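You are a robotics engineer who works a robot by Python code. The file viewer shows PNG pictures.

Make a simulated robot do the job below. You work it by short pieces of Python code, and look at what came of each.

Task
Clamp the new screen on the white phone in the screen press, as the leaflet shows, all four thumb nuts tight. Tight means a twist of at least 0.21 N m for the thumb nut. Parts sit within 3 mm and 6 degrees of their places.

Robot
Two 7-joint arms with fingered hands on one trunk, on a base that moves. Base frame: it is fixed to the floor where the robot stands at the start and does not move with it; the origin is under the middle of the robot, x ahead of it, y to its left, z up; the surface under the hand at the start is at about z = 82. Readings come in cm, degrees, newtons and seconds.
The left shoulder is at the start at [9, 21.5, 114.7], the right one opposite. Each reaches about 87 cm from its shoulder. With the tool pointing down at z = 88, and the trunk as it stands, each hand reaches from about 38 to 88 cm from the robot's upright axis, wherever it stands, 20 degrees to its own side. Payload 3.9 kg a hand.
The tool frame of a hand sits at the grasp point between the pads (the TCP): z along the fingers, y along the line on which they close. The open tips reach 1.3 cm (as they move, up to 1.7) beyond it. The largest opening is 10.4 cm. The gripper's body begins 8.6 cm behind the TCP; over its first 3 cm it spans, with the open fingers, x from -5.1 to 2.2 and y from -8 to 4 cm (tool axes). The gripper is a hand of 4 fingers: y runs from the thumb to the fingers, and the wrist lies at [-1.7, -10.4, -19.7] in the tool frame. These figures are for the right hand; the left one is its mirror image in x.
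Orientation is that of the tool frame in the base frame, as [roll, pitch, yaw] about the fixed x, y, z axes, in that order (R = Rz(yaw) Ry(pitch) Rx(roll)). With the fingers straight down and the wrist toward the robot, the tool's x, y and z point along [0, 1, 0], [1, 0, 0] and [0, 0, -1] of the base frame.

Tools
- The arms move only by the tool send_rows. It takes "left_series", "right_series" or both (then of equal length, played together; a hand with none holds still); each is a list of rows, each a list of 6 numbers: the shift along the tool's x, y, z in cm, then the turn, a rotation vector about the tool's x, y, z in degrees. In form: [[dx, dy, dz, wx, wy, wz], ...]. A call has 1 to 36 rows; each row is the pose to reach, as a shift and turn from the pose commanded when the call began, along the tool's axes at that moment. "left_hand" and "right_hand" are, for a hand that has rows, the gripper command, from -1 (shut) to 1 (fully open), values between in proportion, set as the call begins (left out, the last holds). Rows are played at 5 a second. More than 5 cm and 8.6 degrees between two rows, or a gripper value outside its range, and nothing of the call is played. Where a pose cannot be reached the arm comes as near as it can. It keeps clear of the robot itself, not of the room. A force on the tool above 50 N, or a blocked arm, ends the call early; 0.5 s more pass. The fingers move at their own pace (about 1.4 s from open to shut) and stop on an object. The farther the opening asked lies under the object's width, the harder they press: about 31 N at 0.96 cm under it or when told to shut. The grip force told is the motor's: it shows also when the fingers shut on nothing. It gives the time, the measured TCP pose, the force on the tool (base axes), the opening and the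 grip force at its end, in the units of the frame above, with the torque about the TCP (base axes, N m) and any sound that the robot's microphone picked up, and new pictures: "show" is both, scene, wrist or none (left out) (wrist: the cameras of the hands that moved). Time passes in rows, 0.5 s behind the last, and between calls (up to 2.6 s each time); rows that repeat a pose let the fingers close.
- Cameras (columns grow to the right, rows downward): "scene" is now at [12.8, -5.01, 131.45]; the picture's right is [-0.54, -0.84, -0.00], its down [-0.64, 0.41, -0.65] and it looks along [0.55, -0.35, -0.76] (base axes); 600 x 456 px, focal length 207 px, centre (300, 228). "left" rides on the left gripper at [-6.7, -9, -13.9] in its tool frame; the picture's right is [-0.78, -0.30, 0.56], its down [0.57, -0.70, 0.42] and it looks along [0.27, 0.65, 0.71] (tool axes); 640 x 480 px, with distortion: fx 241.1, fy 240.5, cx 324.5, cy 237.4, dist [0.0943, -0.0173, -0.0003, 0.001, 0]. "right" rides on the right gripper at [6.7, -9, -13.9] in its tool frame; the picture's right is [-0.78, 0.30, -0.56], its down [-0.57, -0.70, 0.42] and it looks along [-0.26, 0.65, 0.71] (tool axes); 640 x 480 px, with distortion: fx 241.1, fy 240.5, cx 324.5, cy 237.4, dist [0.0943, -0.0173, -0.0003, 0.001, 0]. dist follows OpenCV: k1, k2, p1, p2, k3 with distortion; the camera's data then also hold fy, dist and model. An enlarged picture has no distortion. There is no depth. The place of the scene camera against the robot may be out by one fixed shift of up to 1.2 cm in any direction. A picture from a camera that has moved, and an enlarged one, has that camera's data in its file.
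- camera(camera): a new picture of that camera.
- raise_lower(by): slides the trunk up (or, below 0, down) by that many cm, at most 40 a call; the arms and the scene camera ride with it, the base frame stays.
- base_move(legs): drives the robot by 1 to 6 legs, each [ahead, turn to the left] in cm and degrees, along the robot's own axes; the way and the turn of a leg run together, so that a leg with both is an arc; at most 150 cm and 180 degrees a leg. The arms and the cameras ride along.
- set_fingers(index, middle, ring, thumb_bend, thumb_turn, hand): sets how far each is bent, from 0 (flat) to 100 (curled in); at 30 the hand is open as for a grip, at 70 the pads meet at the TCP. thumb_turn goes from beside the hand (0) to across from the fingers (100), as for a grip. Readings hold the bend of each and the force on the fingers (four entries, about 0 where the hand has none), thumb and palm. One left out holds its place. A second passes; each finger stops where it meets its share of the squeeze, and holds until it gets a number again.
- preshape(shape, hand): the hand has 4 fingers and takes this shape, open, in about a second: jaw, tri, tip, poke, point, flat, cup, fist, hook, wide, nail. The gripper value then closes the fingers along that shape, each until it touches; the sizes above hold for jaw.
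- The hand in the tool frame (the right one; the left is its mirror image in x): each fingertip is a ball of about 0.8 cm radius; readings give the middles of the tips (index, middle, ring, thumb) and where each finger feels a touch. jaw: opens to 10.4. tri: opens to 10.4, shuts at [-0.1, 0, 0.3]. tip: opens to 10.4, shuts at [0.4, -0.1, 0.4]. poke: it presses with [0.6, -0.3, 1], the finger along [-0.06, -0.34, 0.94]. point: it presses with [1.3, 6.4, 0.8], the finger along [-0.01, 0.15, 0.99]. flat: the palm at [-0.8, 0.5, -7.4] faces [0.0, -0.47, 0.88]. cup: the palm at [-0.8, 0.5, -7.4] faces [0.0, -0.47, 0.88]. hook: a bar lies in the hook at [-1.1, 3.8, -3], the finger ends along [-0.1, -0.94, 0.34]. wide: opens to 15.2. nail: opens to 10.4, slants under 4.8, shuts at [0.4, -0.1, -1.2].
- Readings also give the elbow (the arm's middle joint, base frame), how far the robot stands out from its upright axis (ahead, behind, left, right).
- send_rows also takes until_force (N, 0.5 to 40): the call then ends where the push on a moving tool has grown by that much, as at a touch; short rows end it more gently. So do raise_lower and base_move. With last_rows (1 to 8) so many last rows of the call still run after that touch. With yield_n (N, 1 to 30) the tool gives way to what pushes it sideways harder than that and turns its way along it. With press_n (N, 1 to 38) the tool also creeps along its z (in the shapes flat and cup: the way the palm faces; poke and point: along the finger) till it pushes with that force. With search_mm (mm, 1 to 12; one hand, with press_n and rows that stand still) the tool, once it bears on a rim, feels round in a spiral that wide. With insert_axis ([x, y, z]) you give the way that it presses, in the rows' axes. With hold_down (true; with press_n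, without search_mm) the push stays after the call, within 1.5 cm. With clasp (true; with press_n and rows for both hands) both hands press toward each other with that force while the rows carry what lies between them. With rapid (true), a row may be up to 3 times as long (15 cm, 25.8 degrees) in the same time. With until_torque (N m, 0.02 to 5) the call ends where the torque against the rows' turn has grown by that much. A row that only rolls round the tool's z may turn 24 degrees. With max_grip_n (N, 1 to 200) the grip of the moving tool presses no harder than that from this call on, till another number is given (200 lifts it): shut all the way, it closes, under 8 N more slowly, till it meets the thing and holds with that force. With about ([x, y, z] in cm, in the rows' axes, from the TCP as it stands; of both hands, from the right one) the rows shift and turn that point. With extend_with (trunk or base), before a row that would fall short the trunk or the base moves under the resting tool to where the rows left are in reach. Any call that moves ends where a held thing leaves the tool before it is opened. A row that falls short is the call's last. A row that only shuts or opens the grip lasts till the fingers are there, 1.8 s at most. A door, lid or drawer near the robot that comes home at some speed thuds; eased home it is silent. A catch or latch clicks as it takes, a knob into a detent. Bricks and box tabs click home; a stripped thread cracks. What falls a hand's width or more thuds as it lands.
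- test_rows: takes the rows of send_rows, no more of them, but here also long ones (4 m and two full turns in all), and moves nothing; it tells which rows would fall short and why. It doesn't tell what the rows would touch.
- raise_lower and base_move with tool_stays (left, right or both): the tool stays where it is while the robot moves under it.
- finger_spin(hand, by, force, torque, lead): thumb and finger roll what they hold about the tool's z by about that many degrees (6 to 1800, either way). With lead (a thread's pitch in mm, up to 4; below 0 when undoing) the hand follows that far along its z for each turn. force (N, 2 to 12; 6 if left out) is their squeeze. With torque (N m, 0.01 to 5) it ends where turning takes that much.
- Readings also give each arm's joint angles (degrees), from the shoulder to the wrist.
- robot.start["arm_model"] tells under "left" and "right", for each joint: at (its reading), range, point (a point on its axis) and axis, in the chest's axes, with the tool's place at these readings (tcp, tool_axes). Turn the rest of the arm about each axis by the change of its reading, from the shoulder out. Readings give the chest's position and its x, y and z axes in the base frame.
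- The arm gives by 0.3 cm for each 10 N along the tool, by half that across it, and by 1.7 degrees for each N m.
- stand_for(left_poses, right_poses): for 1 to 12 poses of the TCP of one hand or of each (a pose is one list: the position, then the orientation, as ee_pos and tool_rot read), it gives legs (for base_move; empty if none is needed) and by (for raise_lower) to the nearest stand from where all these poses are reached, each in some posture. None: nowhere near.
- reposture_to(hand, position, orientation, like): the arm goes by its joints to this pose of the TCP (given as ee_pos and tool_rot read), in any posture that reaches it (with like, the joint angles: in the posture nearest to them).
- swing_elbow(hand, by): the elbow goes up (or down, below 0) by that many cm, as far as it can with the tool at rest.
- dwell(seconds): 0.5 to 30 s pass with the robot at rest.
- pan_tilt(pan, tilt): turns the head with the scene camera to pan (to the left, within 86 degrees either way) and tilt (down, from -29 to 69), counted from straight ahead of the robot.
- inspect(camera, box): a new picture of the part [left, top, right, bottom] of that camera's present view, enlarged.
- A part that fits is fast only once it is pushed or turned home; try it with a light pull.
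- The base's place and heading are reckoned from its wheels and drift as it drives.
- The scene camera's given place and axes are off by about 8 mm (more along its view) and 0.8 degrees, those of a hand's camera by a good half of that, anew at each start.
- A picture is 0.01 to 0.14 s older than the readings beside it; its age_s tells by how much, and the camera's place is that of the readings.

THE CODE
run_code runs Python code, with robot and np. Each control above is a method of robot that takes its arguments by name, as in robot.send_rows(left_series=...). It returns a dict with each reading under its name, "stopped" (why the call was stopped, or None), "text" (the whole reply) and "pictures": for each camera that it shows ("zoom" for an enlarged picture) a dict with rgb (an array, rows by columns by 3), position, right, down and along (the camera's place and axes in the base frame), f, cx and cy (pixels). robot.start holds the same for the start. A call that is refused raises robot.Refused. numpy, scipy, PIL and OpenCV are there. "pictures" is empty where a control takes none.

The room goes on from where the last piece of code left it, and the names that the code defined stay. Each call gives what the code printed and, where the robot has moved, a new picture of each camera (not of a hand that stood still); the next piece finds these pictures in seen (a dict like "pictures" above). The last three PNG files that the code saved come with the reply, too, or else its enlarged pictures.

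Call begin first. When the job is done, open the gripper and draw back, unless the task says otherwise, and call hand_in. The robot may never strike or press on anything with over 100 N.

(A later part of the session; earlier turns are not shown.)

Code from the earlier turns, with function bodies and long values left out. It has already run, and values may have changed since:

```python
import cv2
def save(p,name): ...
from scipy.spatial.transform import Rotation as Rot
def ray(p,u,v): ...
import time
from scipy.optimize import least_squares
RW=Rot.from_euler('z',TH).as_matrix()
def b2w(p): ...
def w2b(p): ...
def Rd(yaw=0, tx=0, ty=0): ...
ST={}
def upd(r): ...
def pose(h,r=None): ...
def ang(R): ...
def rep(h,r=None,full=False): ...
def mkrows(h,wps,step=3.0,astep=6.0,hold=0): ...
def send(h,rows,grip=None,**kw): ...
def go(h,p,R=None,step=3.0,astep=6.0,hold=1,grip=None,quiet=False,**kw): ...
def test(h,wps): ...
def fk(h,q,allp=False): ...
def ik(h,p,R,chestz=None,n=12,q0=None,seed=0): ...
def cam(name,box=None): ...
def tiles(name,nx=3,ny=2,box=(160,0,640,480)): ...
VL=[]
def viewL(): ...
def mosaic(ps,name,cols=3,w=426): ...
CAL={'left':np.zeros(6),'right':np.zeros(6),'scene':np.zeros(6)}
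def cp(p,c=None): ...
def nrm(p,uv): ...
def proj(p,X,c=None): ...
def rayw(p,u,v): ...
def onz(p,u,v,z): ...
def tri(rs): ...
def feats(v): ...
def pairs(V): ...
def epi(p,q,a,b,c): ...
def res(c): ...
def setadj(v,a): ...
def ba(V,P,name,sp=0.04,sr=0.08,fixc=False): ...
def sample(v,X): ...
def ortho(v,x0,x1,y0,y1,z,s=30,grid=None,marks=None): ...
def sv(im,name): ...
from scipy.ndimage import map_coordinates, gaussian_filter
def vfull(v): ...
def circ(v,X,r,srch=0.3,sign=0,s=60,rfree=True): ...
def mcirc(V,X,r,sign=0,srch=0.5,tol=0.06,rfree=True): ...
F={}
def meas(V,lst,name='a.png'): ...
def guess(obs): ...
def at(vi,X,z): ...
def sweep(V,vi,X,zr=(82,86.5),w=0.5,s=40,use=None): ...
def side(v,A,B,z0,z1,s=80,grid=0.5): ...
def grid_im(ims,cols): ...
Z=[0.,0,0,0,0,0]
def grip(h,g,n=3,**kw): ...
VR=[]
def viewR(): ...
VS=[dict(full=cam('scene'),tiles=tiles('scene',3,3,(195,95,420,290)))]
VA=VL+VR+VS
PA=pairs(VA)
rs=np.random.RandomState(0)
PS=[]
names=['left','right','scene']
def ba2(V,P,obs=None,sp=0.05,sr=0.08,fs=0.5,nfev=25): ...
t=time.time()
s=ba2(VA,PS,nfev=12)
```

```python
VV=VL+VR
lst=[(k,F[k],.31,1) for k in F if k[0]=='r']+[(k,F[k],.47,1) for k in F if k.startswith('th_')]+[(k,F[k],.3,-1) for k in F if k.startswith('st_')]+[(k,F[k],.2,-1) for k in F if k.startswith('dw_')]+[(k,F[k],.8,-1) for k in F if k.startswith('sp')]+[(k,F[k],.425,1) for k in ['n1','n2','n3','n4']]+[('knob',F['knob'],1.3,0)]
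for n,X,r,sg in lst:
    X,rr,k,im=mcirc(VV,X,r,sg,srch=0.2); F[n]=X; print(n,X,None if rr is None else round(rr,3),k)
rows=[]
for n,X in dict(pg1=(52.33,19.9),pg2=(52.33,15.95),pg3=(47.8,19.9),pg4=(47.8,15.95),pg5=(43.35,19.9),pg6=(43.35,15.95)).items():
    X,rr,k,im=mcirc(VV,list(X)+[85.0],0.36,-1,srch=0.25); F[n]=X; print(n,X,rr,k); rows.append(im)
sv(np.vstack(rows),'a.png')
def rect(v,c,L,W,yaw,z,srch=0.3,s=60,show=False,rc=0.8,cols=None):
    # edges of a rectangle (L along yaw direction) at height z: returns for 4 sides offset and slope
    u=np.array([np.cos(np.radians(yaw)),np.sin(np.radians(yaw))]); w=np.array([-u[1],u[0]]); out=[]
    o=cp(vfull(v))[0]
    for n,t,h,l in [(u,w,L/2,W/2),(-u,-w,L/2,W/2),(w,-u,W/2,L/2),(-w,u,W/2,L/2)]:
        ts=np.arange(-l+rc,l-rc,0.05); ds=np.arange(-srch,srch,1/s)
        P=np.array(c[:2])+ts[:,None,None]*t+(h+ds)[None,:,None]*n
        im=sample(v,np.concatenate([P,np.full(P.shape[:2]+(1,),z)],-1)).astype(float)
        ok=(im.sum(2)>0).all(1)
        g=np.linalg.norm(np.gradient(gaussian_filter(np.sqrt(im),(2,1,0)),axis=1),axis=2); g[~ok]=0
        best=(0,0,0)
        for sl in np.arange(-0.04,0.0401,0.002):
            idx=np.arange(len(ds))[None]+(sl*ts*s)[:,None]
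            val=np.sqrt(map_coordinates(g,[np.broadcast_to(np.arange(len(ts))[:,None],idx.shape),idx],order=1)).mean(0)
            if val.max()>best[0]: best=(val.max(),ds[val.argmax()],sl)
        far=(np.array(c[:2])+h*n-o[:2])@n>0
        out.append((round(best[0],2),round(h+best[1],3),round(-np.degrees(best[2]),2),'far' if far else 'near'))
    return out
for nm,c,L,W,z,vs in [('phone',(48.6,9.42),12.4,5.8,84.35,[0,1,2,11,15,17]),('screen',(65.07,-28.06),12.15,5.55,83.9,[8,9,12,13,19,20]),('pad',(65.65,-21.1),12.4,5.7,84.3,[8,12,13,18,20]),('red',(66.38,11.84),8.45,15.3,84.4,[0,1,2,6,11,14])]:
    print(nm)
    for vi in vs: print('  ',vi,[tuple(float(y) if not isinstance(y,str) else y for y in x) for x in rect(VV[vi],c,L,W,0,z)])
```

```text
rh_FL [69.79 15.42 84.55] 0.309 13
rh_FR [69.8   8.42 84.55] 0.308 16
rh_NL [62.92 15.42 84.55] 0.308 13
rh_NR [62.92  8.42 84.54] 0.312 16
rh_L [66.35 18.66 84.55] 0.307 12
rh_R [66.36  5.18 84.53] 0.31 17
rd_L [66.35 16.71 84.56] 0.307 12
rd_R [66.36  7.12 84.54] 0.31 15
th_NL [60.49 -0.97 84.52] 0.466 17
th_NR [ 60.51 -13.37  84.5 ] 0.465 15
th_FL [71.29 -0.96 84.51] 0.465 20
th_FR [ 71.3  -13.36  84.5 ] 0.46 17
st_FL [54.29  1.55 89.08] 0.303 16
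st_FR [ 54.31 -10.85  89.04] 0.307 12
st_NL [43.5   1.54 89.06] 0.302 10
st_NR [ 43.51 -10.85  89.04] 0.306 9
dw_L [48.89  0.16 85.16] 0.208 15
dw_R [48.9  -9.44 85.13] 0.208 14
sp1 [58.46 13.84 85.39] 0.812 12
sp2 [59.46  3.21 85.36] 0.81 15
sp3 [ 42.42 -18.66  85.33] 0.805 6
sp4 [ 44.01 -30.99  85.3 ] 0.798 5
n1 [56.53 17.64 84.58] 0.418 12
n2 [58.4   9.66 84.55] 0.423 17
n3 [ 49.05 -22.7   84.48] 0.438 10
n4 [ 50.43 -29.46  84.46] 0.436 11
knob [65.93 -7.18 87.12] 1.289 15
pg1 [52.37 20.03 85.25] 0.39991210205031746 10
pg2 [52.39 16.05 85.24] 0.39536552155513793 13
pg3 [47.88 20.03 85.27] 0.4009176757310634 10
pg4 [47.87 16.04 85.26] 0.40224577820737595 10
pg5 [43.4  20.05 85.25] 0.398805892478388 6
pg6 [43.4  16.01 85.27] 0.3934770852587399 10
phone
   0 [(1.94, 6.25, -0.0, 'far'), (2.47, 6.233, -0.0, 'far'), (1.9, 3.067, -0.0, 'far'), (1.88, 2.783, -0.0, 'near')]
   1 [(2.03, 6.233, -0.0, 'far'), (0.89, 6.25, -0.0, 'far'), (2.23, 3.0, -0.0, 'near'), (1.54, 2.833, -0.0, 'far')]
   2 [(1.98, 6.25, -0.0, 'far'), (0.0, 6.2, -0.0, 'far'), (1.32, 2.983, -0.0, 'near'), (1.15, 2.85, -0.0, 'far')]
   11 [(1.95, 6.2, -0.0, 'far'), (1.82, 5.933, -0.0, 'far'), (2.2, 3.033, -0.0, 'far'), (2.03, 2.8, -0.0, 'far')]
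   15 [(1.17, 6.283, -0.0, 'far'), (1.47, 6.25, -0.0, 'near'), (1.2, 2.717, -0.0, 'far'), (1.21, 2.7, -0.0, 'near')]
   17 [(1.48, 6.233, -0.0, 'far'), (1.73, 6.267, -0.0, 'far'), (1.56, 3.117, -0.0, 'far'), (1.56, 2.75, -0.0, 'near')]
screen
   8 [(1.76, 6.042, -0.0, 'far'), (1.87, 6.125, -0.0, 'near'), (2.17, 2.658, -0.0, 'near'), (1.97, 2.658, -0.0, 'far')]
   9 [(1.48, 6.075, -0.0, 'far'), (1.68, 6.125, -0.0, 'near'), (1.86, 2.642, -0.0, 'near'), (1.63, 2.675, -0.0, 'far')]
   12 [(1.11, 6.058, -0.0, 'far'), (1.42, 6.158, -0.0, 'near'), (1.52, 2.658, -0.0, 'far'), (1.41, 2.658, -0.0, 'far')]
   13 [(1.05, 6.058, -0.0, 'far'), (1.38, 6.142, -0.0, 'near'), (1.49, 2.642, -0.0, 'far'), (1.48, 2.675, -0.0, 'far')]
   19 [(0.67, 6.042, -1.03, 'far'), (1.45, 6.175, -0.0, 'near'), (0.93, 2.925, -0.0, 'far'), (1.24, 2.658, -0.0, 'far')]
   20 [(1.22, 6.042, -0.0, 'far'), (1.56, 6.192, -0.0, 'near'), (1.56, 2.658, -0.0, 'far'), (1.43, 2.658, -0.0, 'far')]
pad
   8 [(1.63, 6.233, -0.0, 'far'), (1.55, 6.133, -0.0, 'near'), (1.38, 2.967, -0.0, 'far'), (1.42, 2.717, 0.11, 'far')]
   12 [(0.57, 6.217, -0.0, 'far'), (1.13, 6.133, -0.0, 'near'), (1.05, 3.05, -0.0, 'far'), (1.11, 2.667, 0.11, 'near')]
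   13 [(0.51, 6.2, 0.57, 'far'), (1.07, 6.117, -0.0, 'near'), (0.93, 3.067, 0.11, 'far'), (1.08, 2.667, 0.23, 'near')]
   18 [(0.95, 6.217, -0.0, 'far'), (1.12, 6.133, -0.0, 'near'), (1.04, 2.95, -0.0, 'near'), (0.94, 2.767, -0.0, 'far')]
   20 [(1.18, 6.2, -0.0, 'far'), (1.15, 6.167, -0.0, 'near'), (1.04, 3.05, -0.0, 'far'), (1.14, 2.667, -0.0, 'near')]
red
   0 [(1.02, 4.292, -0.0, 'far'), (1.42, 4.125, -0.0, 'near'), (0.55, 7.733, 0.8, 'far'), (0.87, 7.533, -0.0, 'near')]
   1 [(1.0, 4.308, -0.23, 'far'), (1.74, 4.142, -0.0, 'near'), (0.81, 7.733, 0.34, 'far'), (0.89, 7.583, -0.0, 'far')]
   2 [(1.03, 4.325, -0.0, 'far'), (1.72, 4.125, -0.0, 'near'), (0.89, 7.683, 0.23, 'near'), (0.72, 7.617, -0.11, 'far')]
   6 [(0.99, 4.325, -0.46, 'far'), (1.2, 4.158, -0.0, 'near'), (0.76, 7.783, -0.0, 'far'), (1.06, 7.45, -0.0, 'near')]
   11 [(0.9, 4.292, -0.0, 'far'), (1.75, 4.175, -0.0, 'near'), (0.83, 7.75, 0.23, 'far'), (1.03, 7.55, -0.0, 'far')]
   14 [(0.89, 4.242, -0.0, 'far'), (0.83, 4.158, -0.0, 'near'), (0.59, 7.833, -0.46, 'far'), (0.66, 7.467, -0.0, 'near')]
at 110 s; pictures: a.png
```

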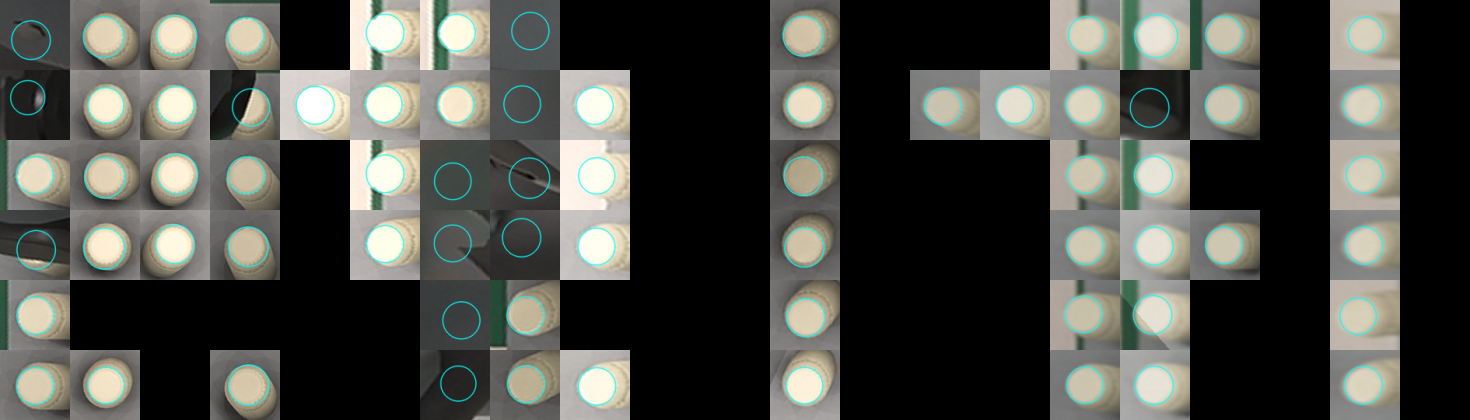

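```python
BC=np.array([48.90,-4.65]); ZB=84.45
def tipsw(h):
    p,R=pose(h); return p+np.array(ST[h+'_fingertips'])@R.T
def fine(h,p,R,n=2,tol=0.06,atol=0.25):
    for i in range(n):
        pp,RR=pose(h)
        if np.linalg.norm(pp-p)<tol and np.degrees(Rot.from_matrix(RR.T@R).magnitude())<atol: break
        r=go(h,p,R,quiet=True)
        if r['stopped']: break
def down(h,d,f=3,step=0.15,**kw):
    p,R=pose(h); n=int(min(36,np.ceil(abs(d)/step)))
    rows=[list(R.T@np.array([0,0,-d*(i+1)/n]))+[0,0,0] for i in range(n)]
    r=send(h,[[float(x) for x in q] for q in rows],until_force=f,**kw); rep(h,r); return r
go('right',(52,-40,100),Rd(40))
go('left',(*BC,100),Rd(0),grip=-0.3)
go('left',(*BC,87),Rd(0)); fine('left',np.array([*BC,86.6]),Rd(0))
r=down('left',1.6,2.5,0.06); print(r['text']); print(tipsw('left'))
upd(robot.dwell(seconds=1)); rep('left',full=True); print(tipsw('left'))
save(cam('left',[240,200,400,340]),'a.png')
```

```text
right: p=[ 51.96 -39.94  99.8 ] ang=[39.8 -0.5 -0.1] F=[ 1.08  0.02 -0.9 ] T=[ 0.04 -0.01 -0.03] open=10.41 grip=0.1
   right joints allow a turn about the tool's z of: [180.0, -150.0]
left: p=[49.14 -4.81 99.99] ang=[ 0.4 -0.3 -0.3] F=[ 0.42 -0.48  0.4 ] T=[-0.01 -0.04  0.02] open=3.46 grip=0.0
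   left joints allow a turn about the tool's z of: [50.0, -320.0]
left: p=[48.76 -4.69 87.11] ang=[-0.   0.1 -0.2] F=[ 0.17 -0.15 -0.9 ] T=[-0.03  0.04  0.01] open=3.46 grip=0.0
   left joints allow a turn about the tool's z of: [60.0, -290.0]
left: p=[49.02 -4.47 85.79] ang=[-0.  -0.3  0.3] F=[-1.  -0.2  0.3] T=[0.   0.02 0.01] open=3.65 grip=0.0
   STOPPED: stopped in row 15 (left hand): the force on the tool changed by as much as was asked; the commanded pose now lies on the row's line, as far along as the tool got
   left joints allow a turn about the tool's z of: [60.0, -290.0] | stopped in row 15 (left hand): the force on the tool changed by as much as was asked; the commanded pose now lies on the row's line, as far along as the tool got
clock: 121.4
left_ee_pos: [43.5, -23.04, 85.79]
left_tool_rot: [179.7, -0.3, 67.3]
left_ft_force: [-1.0, 0.2, 0.3]
left_torque: [0.01, 0.02, 0.01]
left_opening: 3.65
left_gripper_force: 0.0
left_shape: tri
left_bend: [56.0, 56.0, 95.0, 55.0, 100.0]
left_finger forces: [0.1, 0.0, 0.1, 0.0, 0.0, 0.0]
left_fingertips: [[-0.91, 2.59, 0.43], [1.08, 2.62, 0.46], [3.02, -0.75, -5.41], [-0.02, -2.66, 0.15]]
left_joint angles: [90.6, 39.3, -86.6, 106.3, -125.1, 75.8, -86.4]
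left_elbow: [45.54, 12.78, 116.97]
right_ee_pos: [32.55, -56.77, 99.76]
right_tool_rot: [179.8, 0.0, 107.1]
right_ft_force: [-0.5, 0.2, 0.4]
right_torque: [0.04, 0.02, 0.0]
right_opening: 10.41
right_gripper_force: 0.0
right_shape: jaw
right_bend: [30.0, 30.0, 30.0, 30.0, 98.0]
right_finger forces: [0.1, 0.0, 0.1, 0.0, 0.0, 0.1]
right_fingertips: [[1.29, 5.83, 0.28], [-1.11, 5.96, 0.4], [-3.45, 5.98, 0.0], [0.02, -5.95, 0.04]]
right_joint angles: [31.8, 111.6, -29.9, 109.4, 128.2, -52.0, -29.8]
right_elbow: [-10.23, -49.62, 122.94]
left joints allow a turn about the tool's z of: [60.0, -290.0]
trunk travel left (down, up): [-57.4, 36.6]
robot x, y, heading: [0.31, -0.07, -22.7]
stands out: [60.1, 24.3, 35.6, 56.5]
chest position: [0.06, -0.04, 112.21]
chest axes: [[0.9228, -0.3853, -0.0001], [0.3853, 0.9228, 0.0002], [0.0001, -0.0002, 1.0]]
head pan, tilt: [-4.1, 48.1]
stopped in row 15 (left hand): the force on the tool changed by as much as was asked; the commanded pose now lies on the row's line, as far along as the tool got
[[51.61 -5.38 85.37]
 [51.64 -3.39 85.35]
 [48.24 -1.48 91.21]
 [46.36 -4.49 85.63]]
left: p=[49.   -4.4  85.73] ang=[-0.  -0.3  0.3] F=[-0.26  0.87  0.7 ] T=[-0.01 -0.03 -0.03] open=3.56 grip=0.0
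   q=[90.6, 39.4, -86.6, 106.4, -125.1, 75.7, -86.5] elbow=[ 36.98  29.38 116.85] chestz=112.21
   ff=[0.0, 0.0, 0.1, 0.0, 0.0, 0.1] bend=[56.0, 56.0, 95.0, 57.0, 100.0] tips=[[-0.91, 2.59, 0.43], [1.08, 2.62, 0.46], [3.02, -0.75, -5.41], [0.02, -2.71, 0.26]]
[[51.6  -5.31 85.31]
 [51.63 -3.32 85.29]
 [48.23 -1.41 91.15]
 [46.3  -4.38 85.46]]
at 122 s; pictures: scene, right, left, a.png
```

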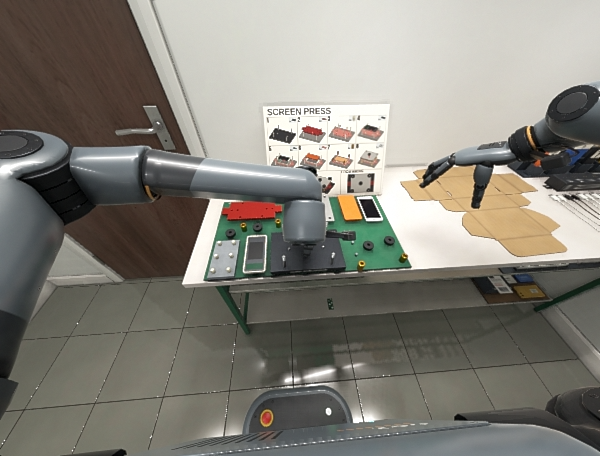

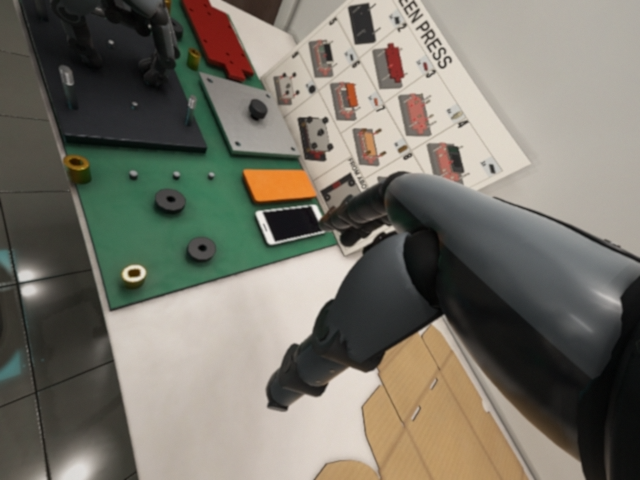

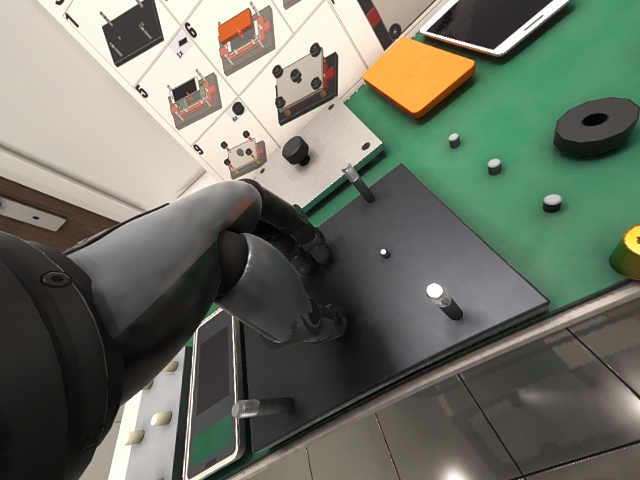

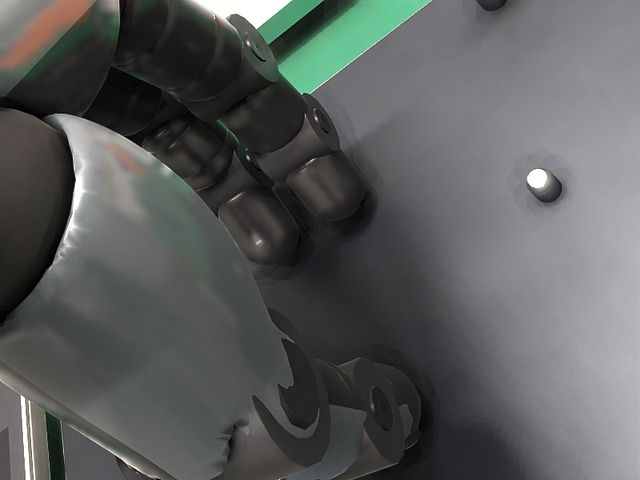

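```python
def relw(h,d,n=1,hold=1,rv=(0,0,0),grip=None,**kw):
    p,R=pose(h); v=np.r_[R.T@np.array(d,float),R.T@np.array(rv,float)]
    rows=[[float(x) for x in v*(i+1)/n] for i in range(n)]; rows+=[rows[-1]]*hold
    return send(h,rows,grip,**kw)
def pr(h): p,R=pose(h); print(ST['clock'],p,ang(R),ST['chest position'][2])
relw('left',(0,0,3),6); pr('left')
for i in range(4): upd(robot.dwell(seconds=0.5)); pr('left')
for d in [(0,-0.1,0),(0,-0.1,0),(0,0.1,0),(0,0.1,0),(0.1,0,0),(0.1,0,0),(-0.1,0,0),(-0.1,0,0),(0,0,-0.5),(0,0,-0.5),(0,0,0.5),(0,0,0.5)]:
    relw('left',d,1,1); print(d,end=' '); pr('left')
for i in range(3): upd(robot.dwell(seconds=1)); pr('left')
```

```text
124.2 [49.05 -4.59 88.79] [-0.  -0.3  0.3] 112.21
124.7 [49.07 -4.58 88.8 ] [-0.  -0.3  0.3] 112.21
125.2 [49.06 -4.58 88.79] [-0.  -0.3  0.3] 112.21
125.7 [49.06 -4.58 88.79] [-0.  -0.3  0.3] 112.21
126.2 [49.06 -4.58 88.79] [-0.  -0.3  0.3] 112.21
(0, -0.1, 0) 126.7 [49.06 -4.58 88.79] [-0.  -0.3  0.3] 112.21
(0, -0.1, 0) 127.2 [49.11 -4.6  88.82] [-0.  -0.3  0.3] 112.21
(0, 0.1, 0) 127.8 [49.08 -4.45 88.68] [-0.  -0.3  0.3] 112.21
(0, 0.1, 0) 128.3 [49.07 -4.45 88.67] [-0.  -0.3  0.3] 112.21
(0.1, 0, 0) 128.8 [49.02 -4.48 88.82] [-0.  -0.3  0.3] 112.21
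(0.1, 0, 0) 129.3 [49.21 -4.49 88.75] [-0.  -0.3  0.3] 112.21
(-0.1, 0, 0) 130.1 [49.17 -4.44 88.85] [-0.  -0.3  0.3] 112.21
(-0.1, 0, 0) 130.6 [49.04 -4.46 88.64] [-0.  -0.3  0.3] 112.21
(0, 0, -0.5) 131.2 [49.07 -4.42 88.26] [-0.  -0.3  0.3] 112.21
(0, 0, -0.5) 131.8 [49.01 -4.49 87.77] [-0.  -0.3  0.3] 112.21
(0, 0, 0.5) 132.4 [49.17 -4.53 88.22] [-0.1 -0.3  0.2] 112.21
(0, 0, 0.5) 133.1 [49.03 -4.55 88.77] [-0.  -0.4  0.3] 112.21
134.1 [49.04 -4.57 88.77] [-0.  -0.4  0.3] 112.21
135.1 [49.04 -4.57 88.77] [-0.  -0.4  0.3] 112.21
136.1 [49.04 -4.57 88.77] [-0.  -0.4  0.3] 112.21
at 136 s; pictures: scene, left
```

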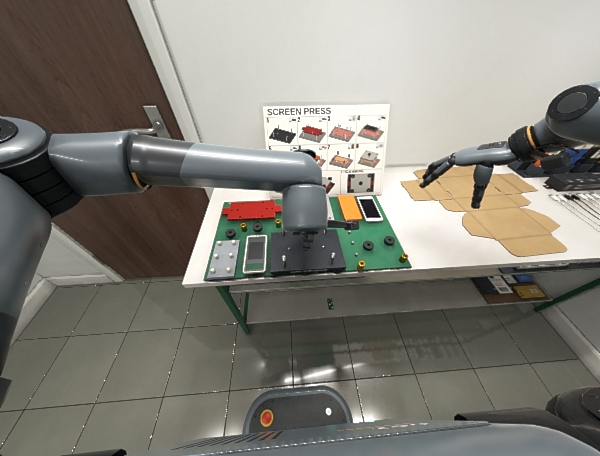

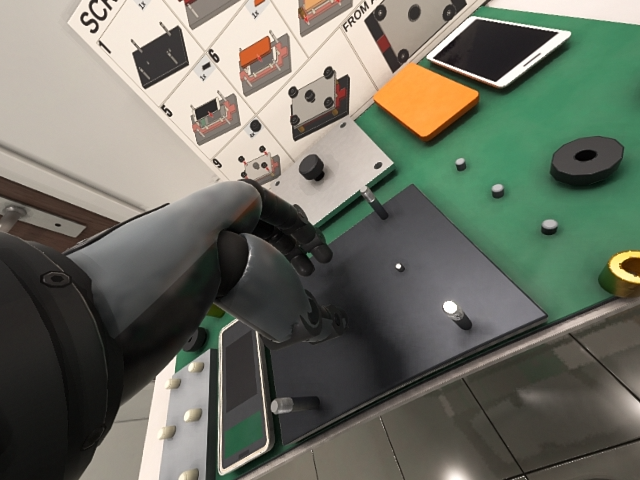

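```python
RAD={}
for k in F:
    RAD[k]=(.31,1) if k[0]=='r' else (.465,1) if k.startswith('th_') else (.303,-1) if k.startswith('st_') else (.208,-1) if k.startswith('dw_') else (.808,-1) if k.startswith('sp') else (.425,1) if k[0]=='n' else (.4,-1) if k.startswith('pg') else (1.29,0)
def zoom(full,X,wcm=None,wpx=107):
    uv=proj(full,X)[0]; H,W=full['rgb'].shape[:2]
    if wcm:
        d=(np.array(X)-cp(full)[0])@cp(full)[1][:,2]; wpx=max(40,wcm*full['f']/d)
    hw=wpx/2; hh=hw*H/W
    if not(2<uv[0]<W-2 and 2<uv[1]<H-2): return None
    u=np.clip(uv[0],hw,W-hw); v=np.clip(uv[1],hh,H-hh)
    z=cam(full['name'],[u-hw,v-hh,u+hw,v+hh])
    if 'adj' in full: z['adj']=full['adj']
    return z
def loc(name,keys,show=None,srch=0.2,minsc=1.0,quiet=False):
    full=cam(name); ob=[]; ims=[]
    for k in keys:
        z=zoom(full,F[k])
        if z is None: continue
        c=circ(z,F[k],RAD[k][0],srch,RAD[k][1])
        if c is None: continue
        ims.append(cv2.resize(c[3],(100,100),interpolation=cv2.INTER_AREA))
        if c[2]<minsc or abs(c[1]-RAD[k][0])>0.05: continue
        o,M=cp(z); Y=(c[0]-o)@M; ob.append((k,Y[:2]/Y[2],c[2]))
    def f(a):
        full['adj']=a; o,M=cp(full); e=[]
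        for k,n,sc in ob: Y=(F[k]-o)@M; e+=list((Y[:2]/Y[2]-n)*Y[2]/0.015)
        e=np.array(e); return np.r_[np.sign(e)*np.sqrt(2*np.log1p(e**2/2)),a[:3]/0.07,a[3:]/0.08]
    s=least_squares(f,np.zeros(6)); f(s.x); full['adj']=s.x
    if name!='scene':
        p,R=full['tcp']; dR=Rot.from_rotvec(s.x[3:],degrees=True).as_matrix()
        full['true']=(full['o']+s.x[:3]+dR@(p-full['o']),dR@R)
    if show and ims: sv(np.hstack(ims),show)
    if not quiet: print('loc',name,[o[0] for o in ob],'adj',s.x,'res',s.fun[:-6].round(1),*( ['\n   true',full['true'][0].round(3),ang(full['true'][1])] if name!='scene' else []))
    return full
K=['st_FR','st_NR','st_NL','dw_R','th_NR']
v=loc('left',K,'a.png')
for d in [(0,-0.1,0),(0,-0.1,0),(0,0.1,0),(0,0.1,0),(0.1,0,0),(0.1,0,0),(-0.1,0,0),(-0.1,0,0),(0,0,-1),(0,0,1)]:
    relw('left',d,2,3); v=loc('left',K,quiet=True); print(d,'meas',pose('left')[0],'true',v['true'][0])
```

```text
loc left ['st_FR', 'st_NR', 'st_NL', 'dw_R', 'th_NR'] adj [ 0.05  0.    0.02 -0.02 -0.03  0.01] res [-0.4 -0.3 -0.2 -0.1  0.2 -0.   0.4  0.3 -0.1 -0. ] 
   true [49.1  -4.57 88.8 ] [ 0.01 -0.43  0.28]
(0, -0.1, 0) meas [49.02 -4.65 88.76] true [49.16 -4.61 88.8 ]
(0, -0.1, 0) meas [48.92 -4.66 88.76] true [48.88 -4.67 88.75]
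(0, 0.1, 0) meas [48.98 -4.69 88.79] true [48.99 -4.71 88.69]
(0, 0.1, 0) meas [49.16 -4.49 88.78] true [49.19 -4.48 88.7 ]
(0.1, 0, 0) meas [49.15 -4.55 88.74] true [49.24 -4.57 88.72]
(0.1, 0, 0) meas [49.16 -4.55 88.74] true [49.26 -4.56 88.73]
(-0.1, 0, 0) meas [49.15 -4.55 88.74] true [49.24 -4.57 88.73]
(-0.1, 0, 0) meas [49.05 -4.49 88.75] true [49.11 -4.38 88.83]
(0, 0, -1) meas [49.13 -4.48 87.73] true [49.2  -4.48 87.72]
(0, 0, 1) meas [48.96 -4.5  88.76] true [48.86 -4.43 88.87]
at 147 s; pictures: scene, a.png
```

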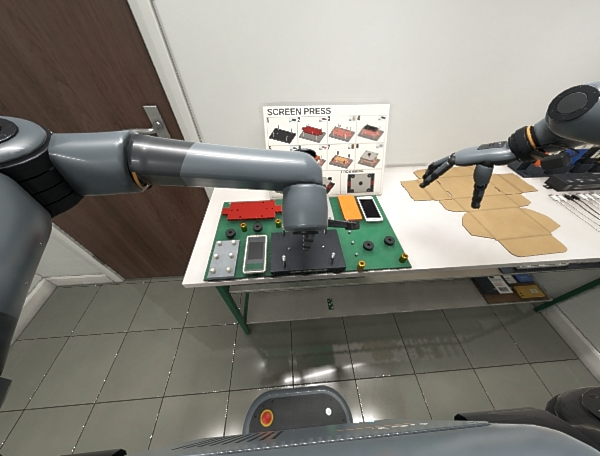

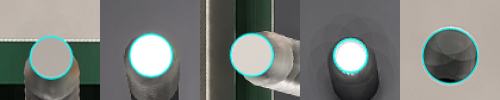

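```python
for i in range(2):
    v=loc('left',K,quiet=True); print('still',pose('left')[0],v['true'][0],v['adj'][3:])
for i in range(2):
    upd(robot.dwell(seconds=1)); v=loc('left',K,quiet=True); print('dwell',pose('left')[0],v['true'][0],ST['left_joint angles'])
for i in range(4):
    send('left',[Z]*4); v=loc('left',K,quiet=True); print('zero',pose('left')[0],v['true'][0],ST['left_joint angles'],ST['chest position'],ST['chest axes'][2])
for i in range(6):
    relw('left',(0,0,-0.15),1,1); v=loc('left',K,quiet=True); print('dn',pose('left')[0],v['true'][0],ST['left_joint angles'],ST['chest position'],ST['chest axes'][2])
```

```text
still [48.96 -4.5  88.76] [48.86 -4.43 88.87] [-0.   -0.03  0.02]
still [48.96 -4.5  88.76] [48.86 -4.43 88.87] [-0.   -0.03  0.02]
dwell [48.95 -4.51 88.75] [48.86 -4.44 88.86] [93.0, 41.2, -84.4, 107.2, -121.6, 77.2, -88.4]
dwell [48.96 -4.5  88.76] [48.87 -4.43 88.87] [93.0, 41.2, -84.4, 107.2, -121.6, 77.2, -88.4]
zero [48.96 -4.5  88.76] [48.86 -4.43 88.87] [93.0, 41.2, -84.4, 107.2, -121.6, 77.2, -88.4] [0.06, -0.04, 112.21] [0.0001, -0.0002, 1.0]
zero [48.96 -4.5  88.76] [48.87 -4.43 88.87] [93.0, 41.2, -84.4, 107.2, -121.6, 77.2, -88.4] [0.06, -0.04, 112.21] [0.0001, -0.0002, 1.0]
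zero [48.96 -4.5  88.76] [48.87 -4.43 88.87] [93.0, 41.2, -84.4, 107.2, -121.6, 77.2, -88.4] [0.06, -0.04, 112.21] [0.0001, -0.0002, 1.0]
zero [48.96 -4.5  88.76] [48.86 -4.43 88.87] [93.0, 41.2, -84.4, 107.2, -121.6, 77.2, -88.4] [0.06, -0.04, 112.21] [0.0001, -0.0002, 1.0]
dn [49.1  -4.51 88.56] [49.17 -4.6  88.61] [92.9, 41.0, -84.6, 107.0, -121.8, 77.1, -88.3] [0.06, -0.04, 112.21] [0.0001, -0.0002, 1.0]
dn [49.08 -4.43 88.47] [49.19 -4.49 88.51] [92.7, 41.0, -84.7, 107.1, -122.0, 77.0, -88.1] [0.06, -0.04, 112.21] [0.0001, -0.0001, 1.0]
dn [48.93 -4.61 88.29] [48.92 -4.57 88.37] [92.7, 40.9, -84.8, 107.2, -122.2, 77.0, -87.9] [0.06, -0.04, 112.21] [0.0001, -0.0002, 1.0]
dn [48.99 -4.37 88.22] [49.05 -4.26 88.19] [92.5, 40.9, -84.9, 107.2, -122.3, 76.9, -87.9] [0.07, -0.04, 112.21] [0.0001, -0.0002, 1.0]
dn [49.05 -4.45 87.9 ] [49.2  -4.53 87.93] [92.4, 40.8, -85.0, 107.1, -122.5, 76.8, -87.8] [0.06, -0.04, 112.21] [0.0001, -0.0002, 1.0]
dn [49.11 -4.54 87.79] [49.18 -4.53 87.69] [92.3, 40.6, -85.2, 106.9, -122.7, 76.7, -87.7] [0.06, -0.04, 112.21] [0.0001, -0.0002, 1.0]
at 156 s; pictures: scene, left, 490_zoom.png, 491_zoom.png, 492_zoom.png
```

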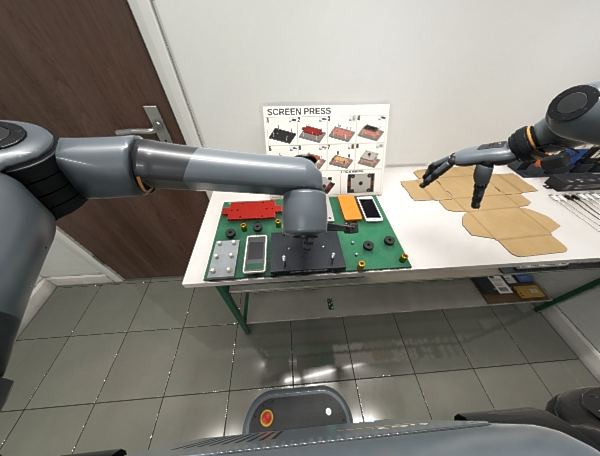

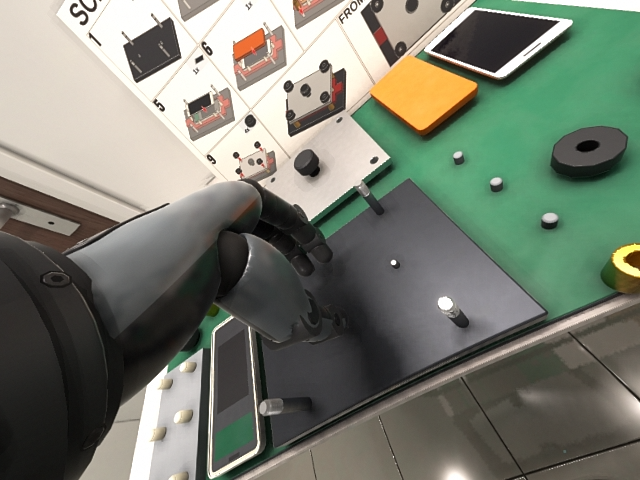

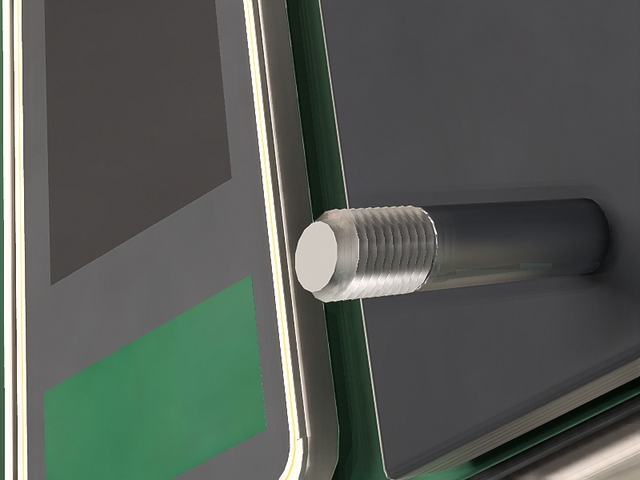

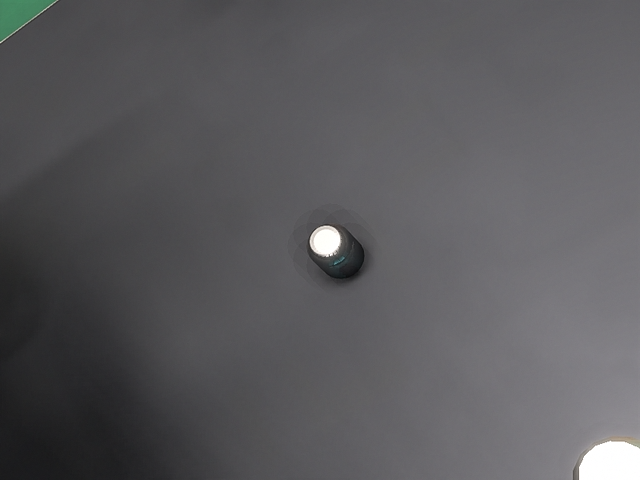

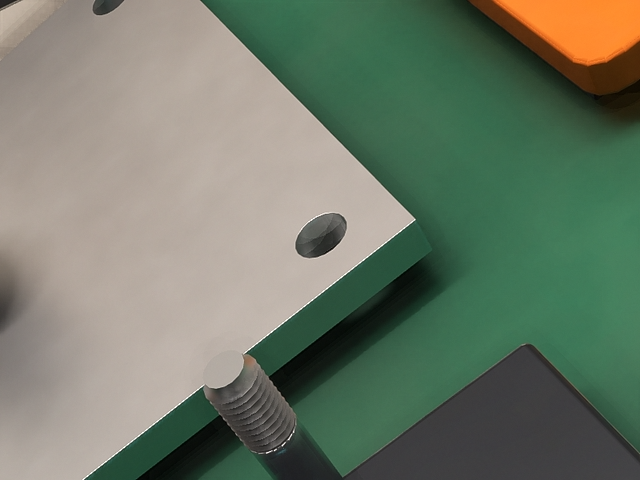

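```python
HE={}
for nm,V in [('left',VL),('right',VR)]:
    T=np.array([v['full']['tcp'][1].T@(v['full']['o']-v['full']['tcp'][0]) for v in V]); Rr=Rot.from_matrix([v['full']['tcp'][1].T@v['full']['M'] for v in V])
    print(nm,T.mean(0).round(3),T.std(0).round(3),(Rr.mean().inv()*Rr).as_rotvec(degrees=True).std(0)); HE[nm]=(T.mean(0),Rr.mean().as_matrix())
def truep(full):
    a=full.get('adj',np.zeros(6)); M=Rot.from_rotvec(a[3:],degrees=True).as_matrix()@full['M']; o=full['o']+a[:3]
    t,Rr=HE[full['name']]; R=M@Rr.T; return o-R@t,R
_loc=loc
def loc(name,keys,show=None,srch=0.2,minsc=1.0,quiet=False):
    v=_loc(name,keys,show,srch,minsc,quiet)
    if name!='scene':
        v['true']=truep(v)
        if not quiet: print('   TCP',v['true'][0].round(3),ang(v['true'][1]))
    return v
for d in [(0,0,0.15),(0,0,0.15),(0,-0.1,0),(0,-0.1,0),(0,0.1,0),(0,0.1,0),(0.1,0,0),(0.1,0,0),(-0.1,0,0),(-0.1,0,0),(0,0,-1),(0,0,1)]:
    relw('left',d,2,2); v=loc('left',K,quiet=True); print(d,'meas',pose('left')[0],'true',v['true'][0])
sv(v['rgb'],'a.png')
```

```text
left [ -6.71  -8.92 -14.  ] [0.11 0.1  0.13] [0.03 0.06 0.08]
right [  6.79  -9.02 -13.94] [0.09 0.12 0.11] [0.08 0.07 0.08]
(0, 0, 0.15) meas [49.03 -4.37 88.  ] true [49.09 -4.45 87.98]
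(0, 0, 0.15) meas [48.96 -4.53 88.24] true [48.99 -4.46 88.21]
(0, -0.1, 0) meas [48.98 -4.55 88.11] true [49.02 -4.48 88.14]
(0, -0.1, 0) meas [48.97 -4.65 88.14] true [49.04 -4.6  88.13]
(0, 0.1, 0) meas [48.88 -4.58 88.11] true [49.05 -4.52 88.11]
(0, 0.1, 0) meas [48.98 -4.54 87.98] true [48.97 -4.41 88.1 ]
(0.1, 0, 0) meas [49.   -4.55 88.13] true [49.09 -4.44 88.07]
(0.1, 0, 0) meas [49.24 -4.55 88.11] true [49.2  -4.46 88.05]
(-0.1, 0, 0) meas [49.06 -4.44 88.14] true [49.12 -4.42 88.18]
(-0.1, 0, 0) meas [49.12 -4.59 88.12] true [49.03 -4.43 88.18]
(0, 0, -1) meas [48.95 -4.5  87.15] true [48.96 -4.42 87.13]
(0, 0, 1) meas [49.11 -4.5  87.99] true [49.1  -4.44 88.08]
at 167 s; pictures: scene, a.png
```

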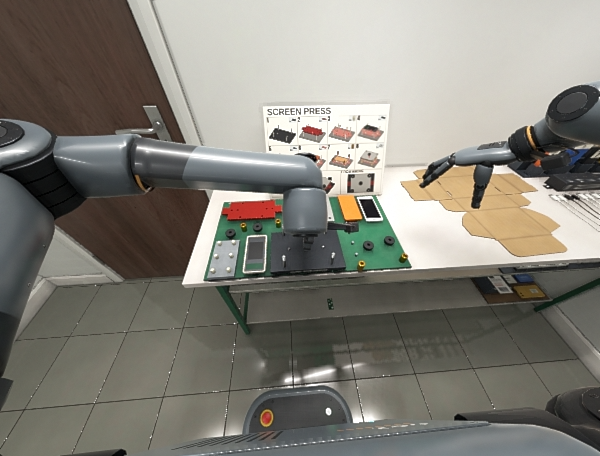

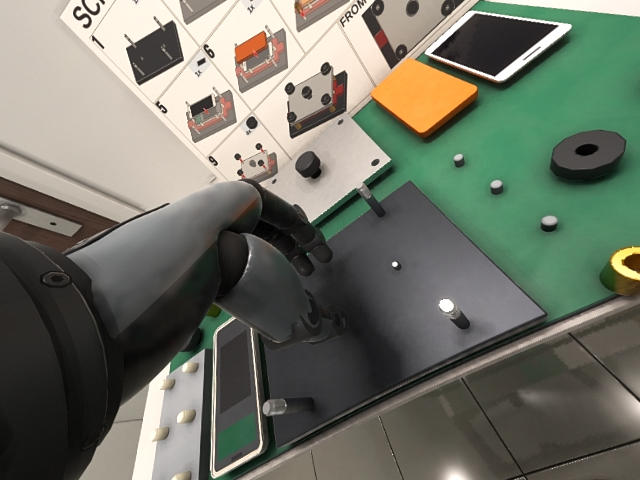

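```python
HE['left']=(np.array([-6.71,-8.97,-13.94]),HE['left'][1]); HE['right']=(np.array([6.72,-8.99,-13.93]),HE['right'][1])
def mpose(h): return b2w(ST[h+'_ee_pos']), RW.T@Rot.from_euler('xyz',ST[h+'_tool_rot'],degrees=True).as_matrix()
EST={h:mpose(h) for h in('left','right')}; EST['left']=v['true']
def pose(h,r=None): return EST[h][0].copy(),EST[h][1].copy()
def blend(h,p,R,g):
    p0,R0_=EST[h]; EST[h]=(p0+g*(p-p0),R0_@Rot.from_rotvec(g*Rot.from_matrix(R0_.T@R).as_rotvec()).as_matrix())
def sync(h): EST[h]=mpose(h)
def send(h,rows,grip=None,**kw):
    a={h+'_series':rows}
    if grip is not None: a[h+'_hand']=float(grip)
    p,R=EST[h]; r=upd(robot.send_rows(**a,**kw)); l=np.array(rows[-1]); pm,Rm=mpose(h)
    special=any(k in kw for k in('press_n','yield_n','about','search_mm','extend_with','until_torque'))
    if special: sync(h)
    elif r['stopped']:
        d=R@l[:3]; L=np.linalg.norm(d)
        q=p+d*((pm-p)@d)/L**2 if L>1e-6 else p
        EST[h]=(q,Rm) if np.linalg.norm(q-pm)<0.35 else (pm,Rm)
    else:
        EST[h]=(p+R@l[:3],R@Rot.from_rotvec(l[3:],degrees=True).as_matrix())
        if np.linalg.norm(EST[h][0]-pm)>0.5: print('  !! off by',pm-EST[h][0]); 
        big=np.linalg.norm(l[:3])>4 or np.linalg.norm(l[3:])>8
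        if np.linalg.norm(ST[h+'_ft_force'])<6 and np.linalg.norm(l)>0.01: blend(h,pm,Rm,0.4 if big else 0.08)
    return r
def rep(h,r=None,full=False):
    p,R=mpose(h)
    s=f"{h}: est={EST[h][0]} p={p} ang={ang(R)} F={b2w(ST[h+'_ft_force'])} T={b2w(ST[h+'_torque'])} open={ST[h+'_opening']} grip={ST[h+'_gripper_force']}"
    if full: s+=f"\n   q={ST[h+'_joint angles']} elbow={b2w(ST[h+'_elbow'])} chestz={ST['chest position'][2]}\n   ff={ST[h+'_finger forces']} bend={ST[h+'_bend']} tips={ST[h+'_fingertips']}"
    if r is not None:
        ex=[l for l in r['text'].split('\n') if not(l.startswith(('left_ee','right_ee','clock','trunk travel','robot x','stands out','chest ','head pan','left joints','right joints')) or any(l.startswith(a+'_'+b) for a in('left','right') for b in('tool_rot','ft_force:','torque:','opening','gripper_force','shape','bend','finger forces','fingertips','joint angles','elbow')))]
        if ex: s+="\n   "+" | ".join(ex)
    print(s)
def locb(h,keys,g=0.8,**kw):
    v=loc(h,keys,quiet=True,**kw); blend(h,*v['true'],g); print('  loc',h,v['true'][0],ang(v['true'][1]),'adj',v['adj']); return v
RC=np.array([66.355,11.92])
go('left',(49,-4.5,98),Rd(0))
go('left',(*RC,96),Rd(0),grip=1)
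go('left',(*RC,88),Rd(0),step=2); rep('left',full=True)
v=locb('left',['rh_R','rd_R','rh_NR','rh_FR','th_NL','th_FL','sp2','n2'],show='b.png')
save(cam('left',[220,140,460,400]),'a.png')
```

```text
left: est=[49.02 -4.55 98.04] p=[49.06 -4.64 98.11] ang=[-0.   0.2 -0.3] F=[ 0.87 -1.04 -0.4 ] T=[0.01 0.03 0.01] open=3.47 grip=0.0
left: est=[66.3  11.91 95.95] p=[66.21 11.9  95.87] ang=[-0.   0.3 -0.3] F=[0.41 0.82 0.2 ] T=[0.02 0.02 0.03] open=9.49 grip=0.0
left: est=[66.41 11.97 88.03] p=[66.5  12.06 88.07] ang=[-0.   0.2 -0.3] F=[ 0.06 -0.41  0.2 ] T=[-0.02 -0.01  0.01] open=9.49 grip=0.0
left: est=[66.41 11.97 88.03] p=[66.5  12.06 88.07] ang=[-0.   0.2 -0.3] F=[ 0.06 -0.41  0.2 ] T=[-0.02 -0.01  0.01] open=9.49 grip=0.0
   q=[82.1, 56.3, -81.6, 82.9, -113.1, 55.5, -126.2] elbow=[ 33.09  37.76 115.93] chestz=112.21
   ff=[0.1, 0.0, 0.1, 0.0, 0.0, 0.0] bend=[31.0, 30.0, 95.0, 35.0, 98.0] tips=[[-1.16, 5.89, 0.27], [1.07, 5.94, 0.37], [3.02, -0.75, -5.41], [-0.01, -6.01, 0.07]]
  loc left [66.52 12.03 88.09] [-0.06  0.21 -0.22] adj [ 0.08  0.06  0.01  0.01 -0.02  0.06]
at 172 s; pictures: scene, left, b.png, a.png
```

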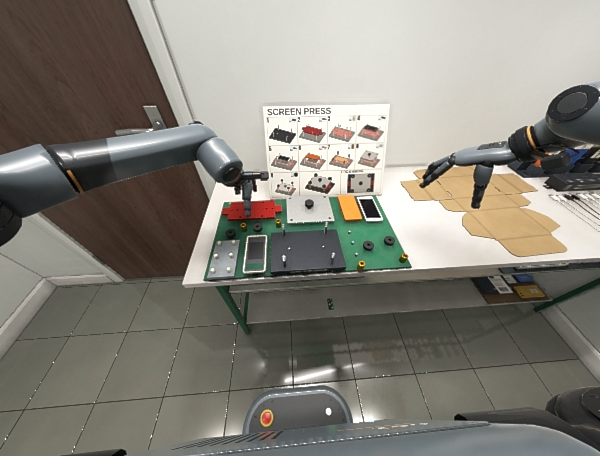

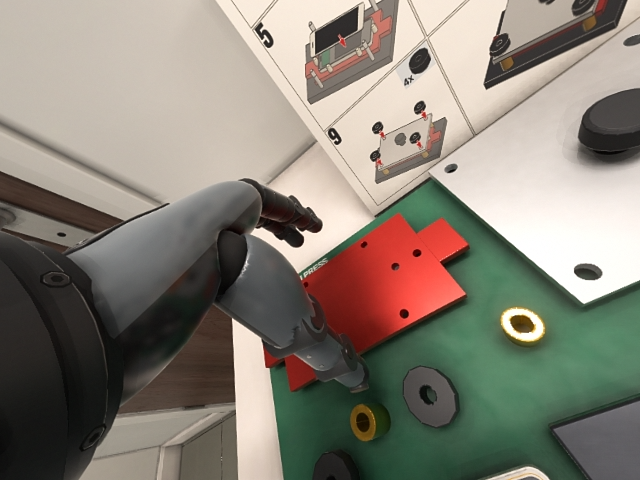

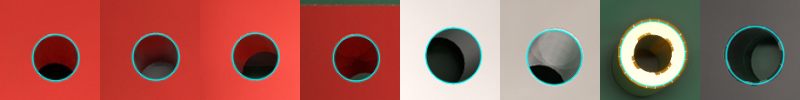

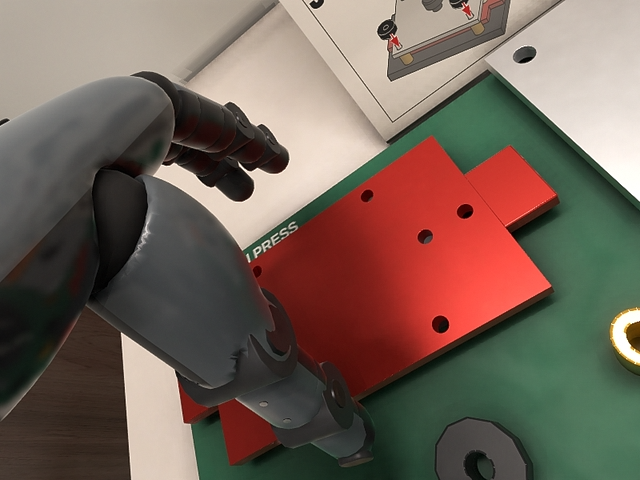

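```python
grip('left',0.88,3); print(ST['left_fingertips'])
go('left',(*RC,85.8),Rd(0),step=1,until_force=4)
r=go('left',(*RC,84.7),Rd(0),step=0.3,until_force=4)
print(tipsw('left'))
if not r['stopped']:
    r=grip('left',-1,8,max_grip_n=16); rep('left',r,True); print(tipsw('left'))
save(cam('left',[220,140,460,400]),'a.png')
```

```text
[[-1.24, 5.56, 0.32], [1.08, 5.75, 0.43], [3.02, -0.75, -5.41], [-0.06, -5.78, 0.15]]
left: est=[66.34 11.91 85.79] p=[66.21 11.75 85.72] ang=[-0.1 -0.4  0.1] F=[-0.25 -0.43 -0.3 ] T=[-0.04  0.01 -0.02] open=9.65 grip=0.1
left: est=[66.35 11.92 84.69] p=[66.28 11.88 84.63] ang=[-0.1 -0.4  0.3] F=[-0.09  0.72 -0.2 ] T=[ 0.   -0.01 -0.01] open=9.65 grip=0.1
[[71.91 10.68 84.38]
 [72.1  13.   84.27]
 [65.6  14.93 90.11]
 [60.57 11.86 84.54]]
left: est=[66.35 11.92 84.69] p=[66.25 11.85 84.64] ang=[-0.  -0.3  0.2] F=[2.67 0.36 1.2 ] T=[-0.02  0.11  0.03] open=8.67 grip=16.1
   q=[79.9, 54.5, -83.0, 82.4, -116.9, 53.3, -123.2] elbow=[ 33.54  37.52 114.45] chestz=112.21
   ff=[6.8, 7.1, 0.1, 0.0, 11.9, 0.0] bend=[39.0, 40.0, 100.0, 35.0, 99.0] tips=[[-1.1, 4.77, 0.59], [1.09, 4.69, 0.41], [2.97, -0.5, -6.4], [0.01, -4.75, 0.45]]
   left_mean force: [1.08, -0.74, 0.47] | left_touch: [[-1.13, 4.14, 0.27], [1.05, 4.2, 0.45], -, [0.06, -4.23, 0.33]] | right_mean force: [-0.01, -0.03, 0.02]
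[[71.12 10.82 84.11]
 [71.04 13.01 84.29]
 [65.85 14.88 91.1 ]
 [61.6  11.93 84.24]]
at 181 s; pictures: scene, left, a.png
```

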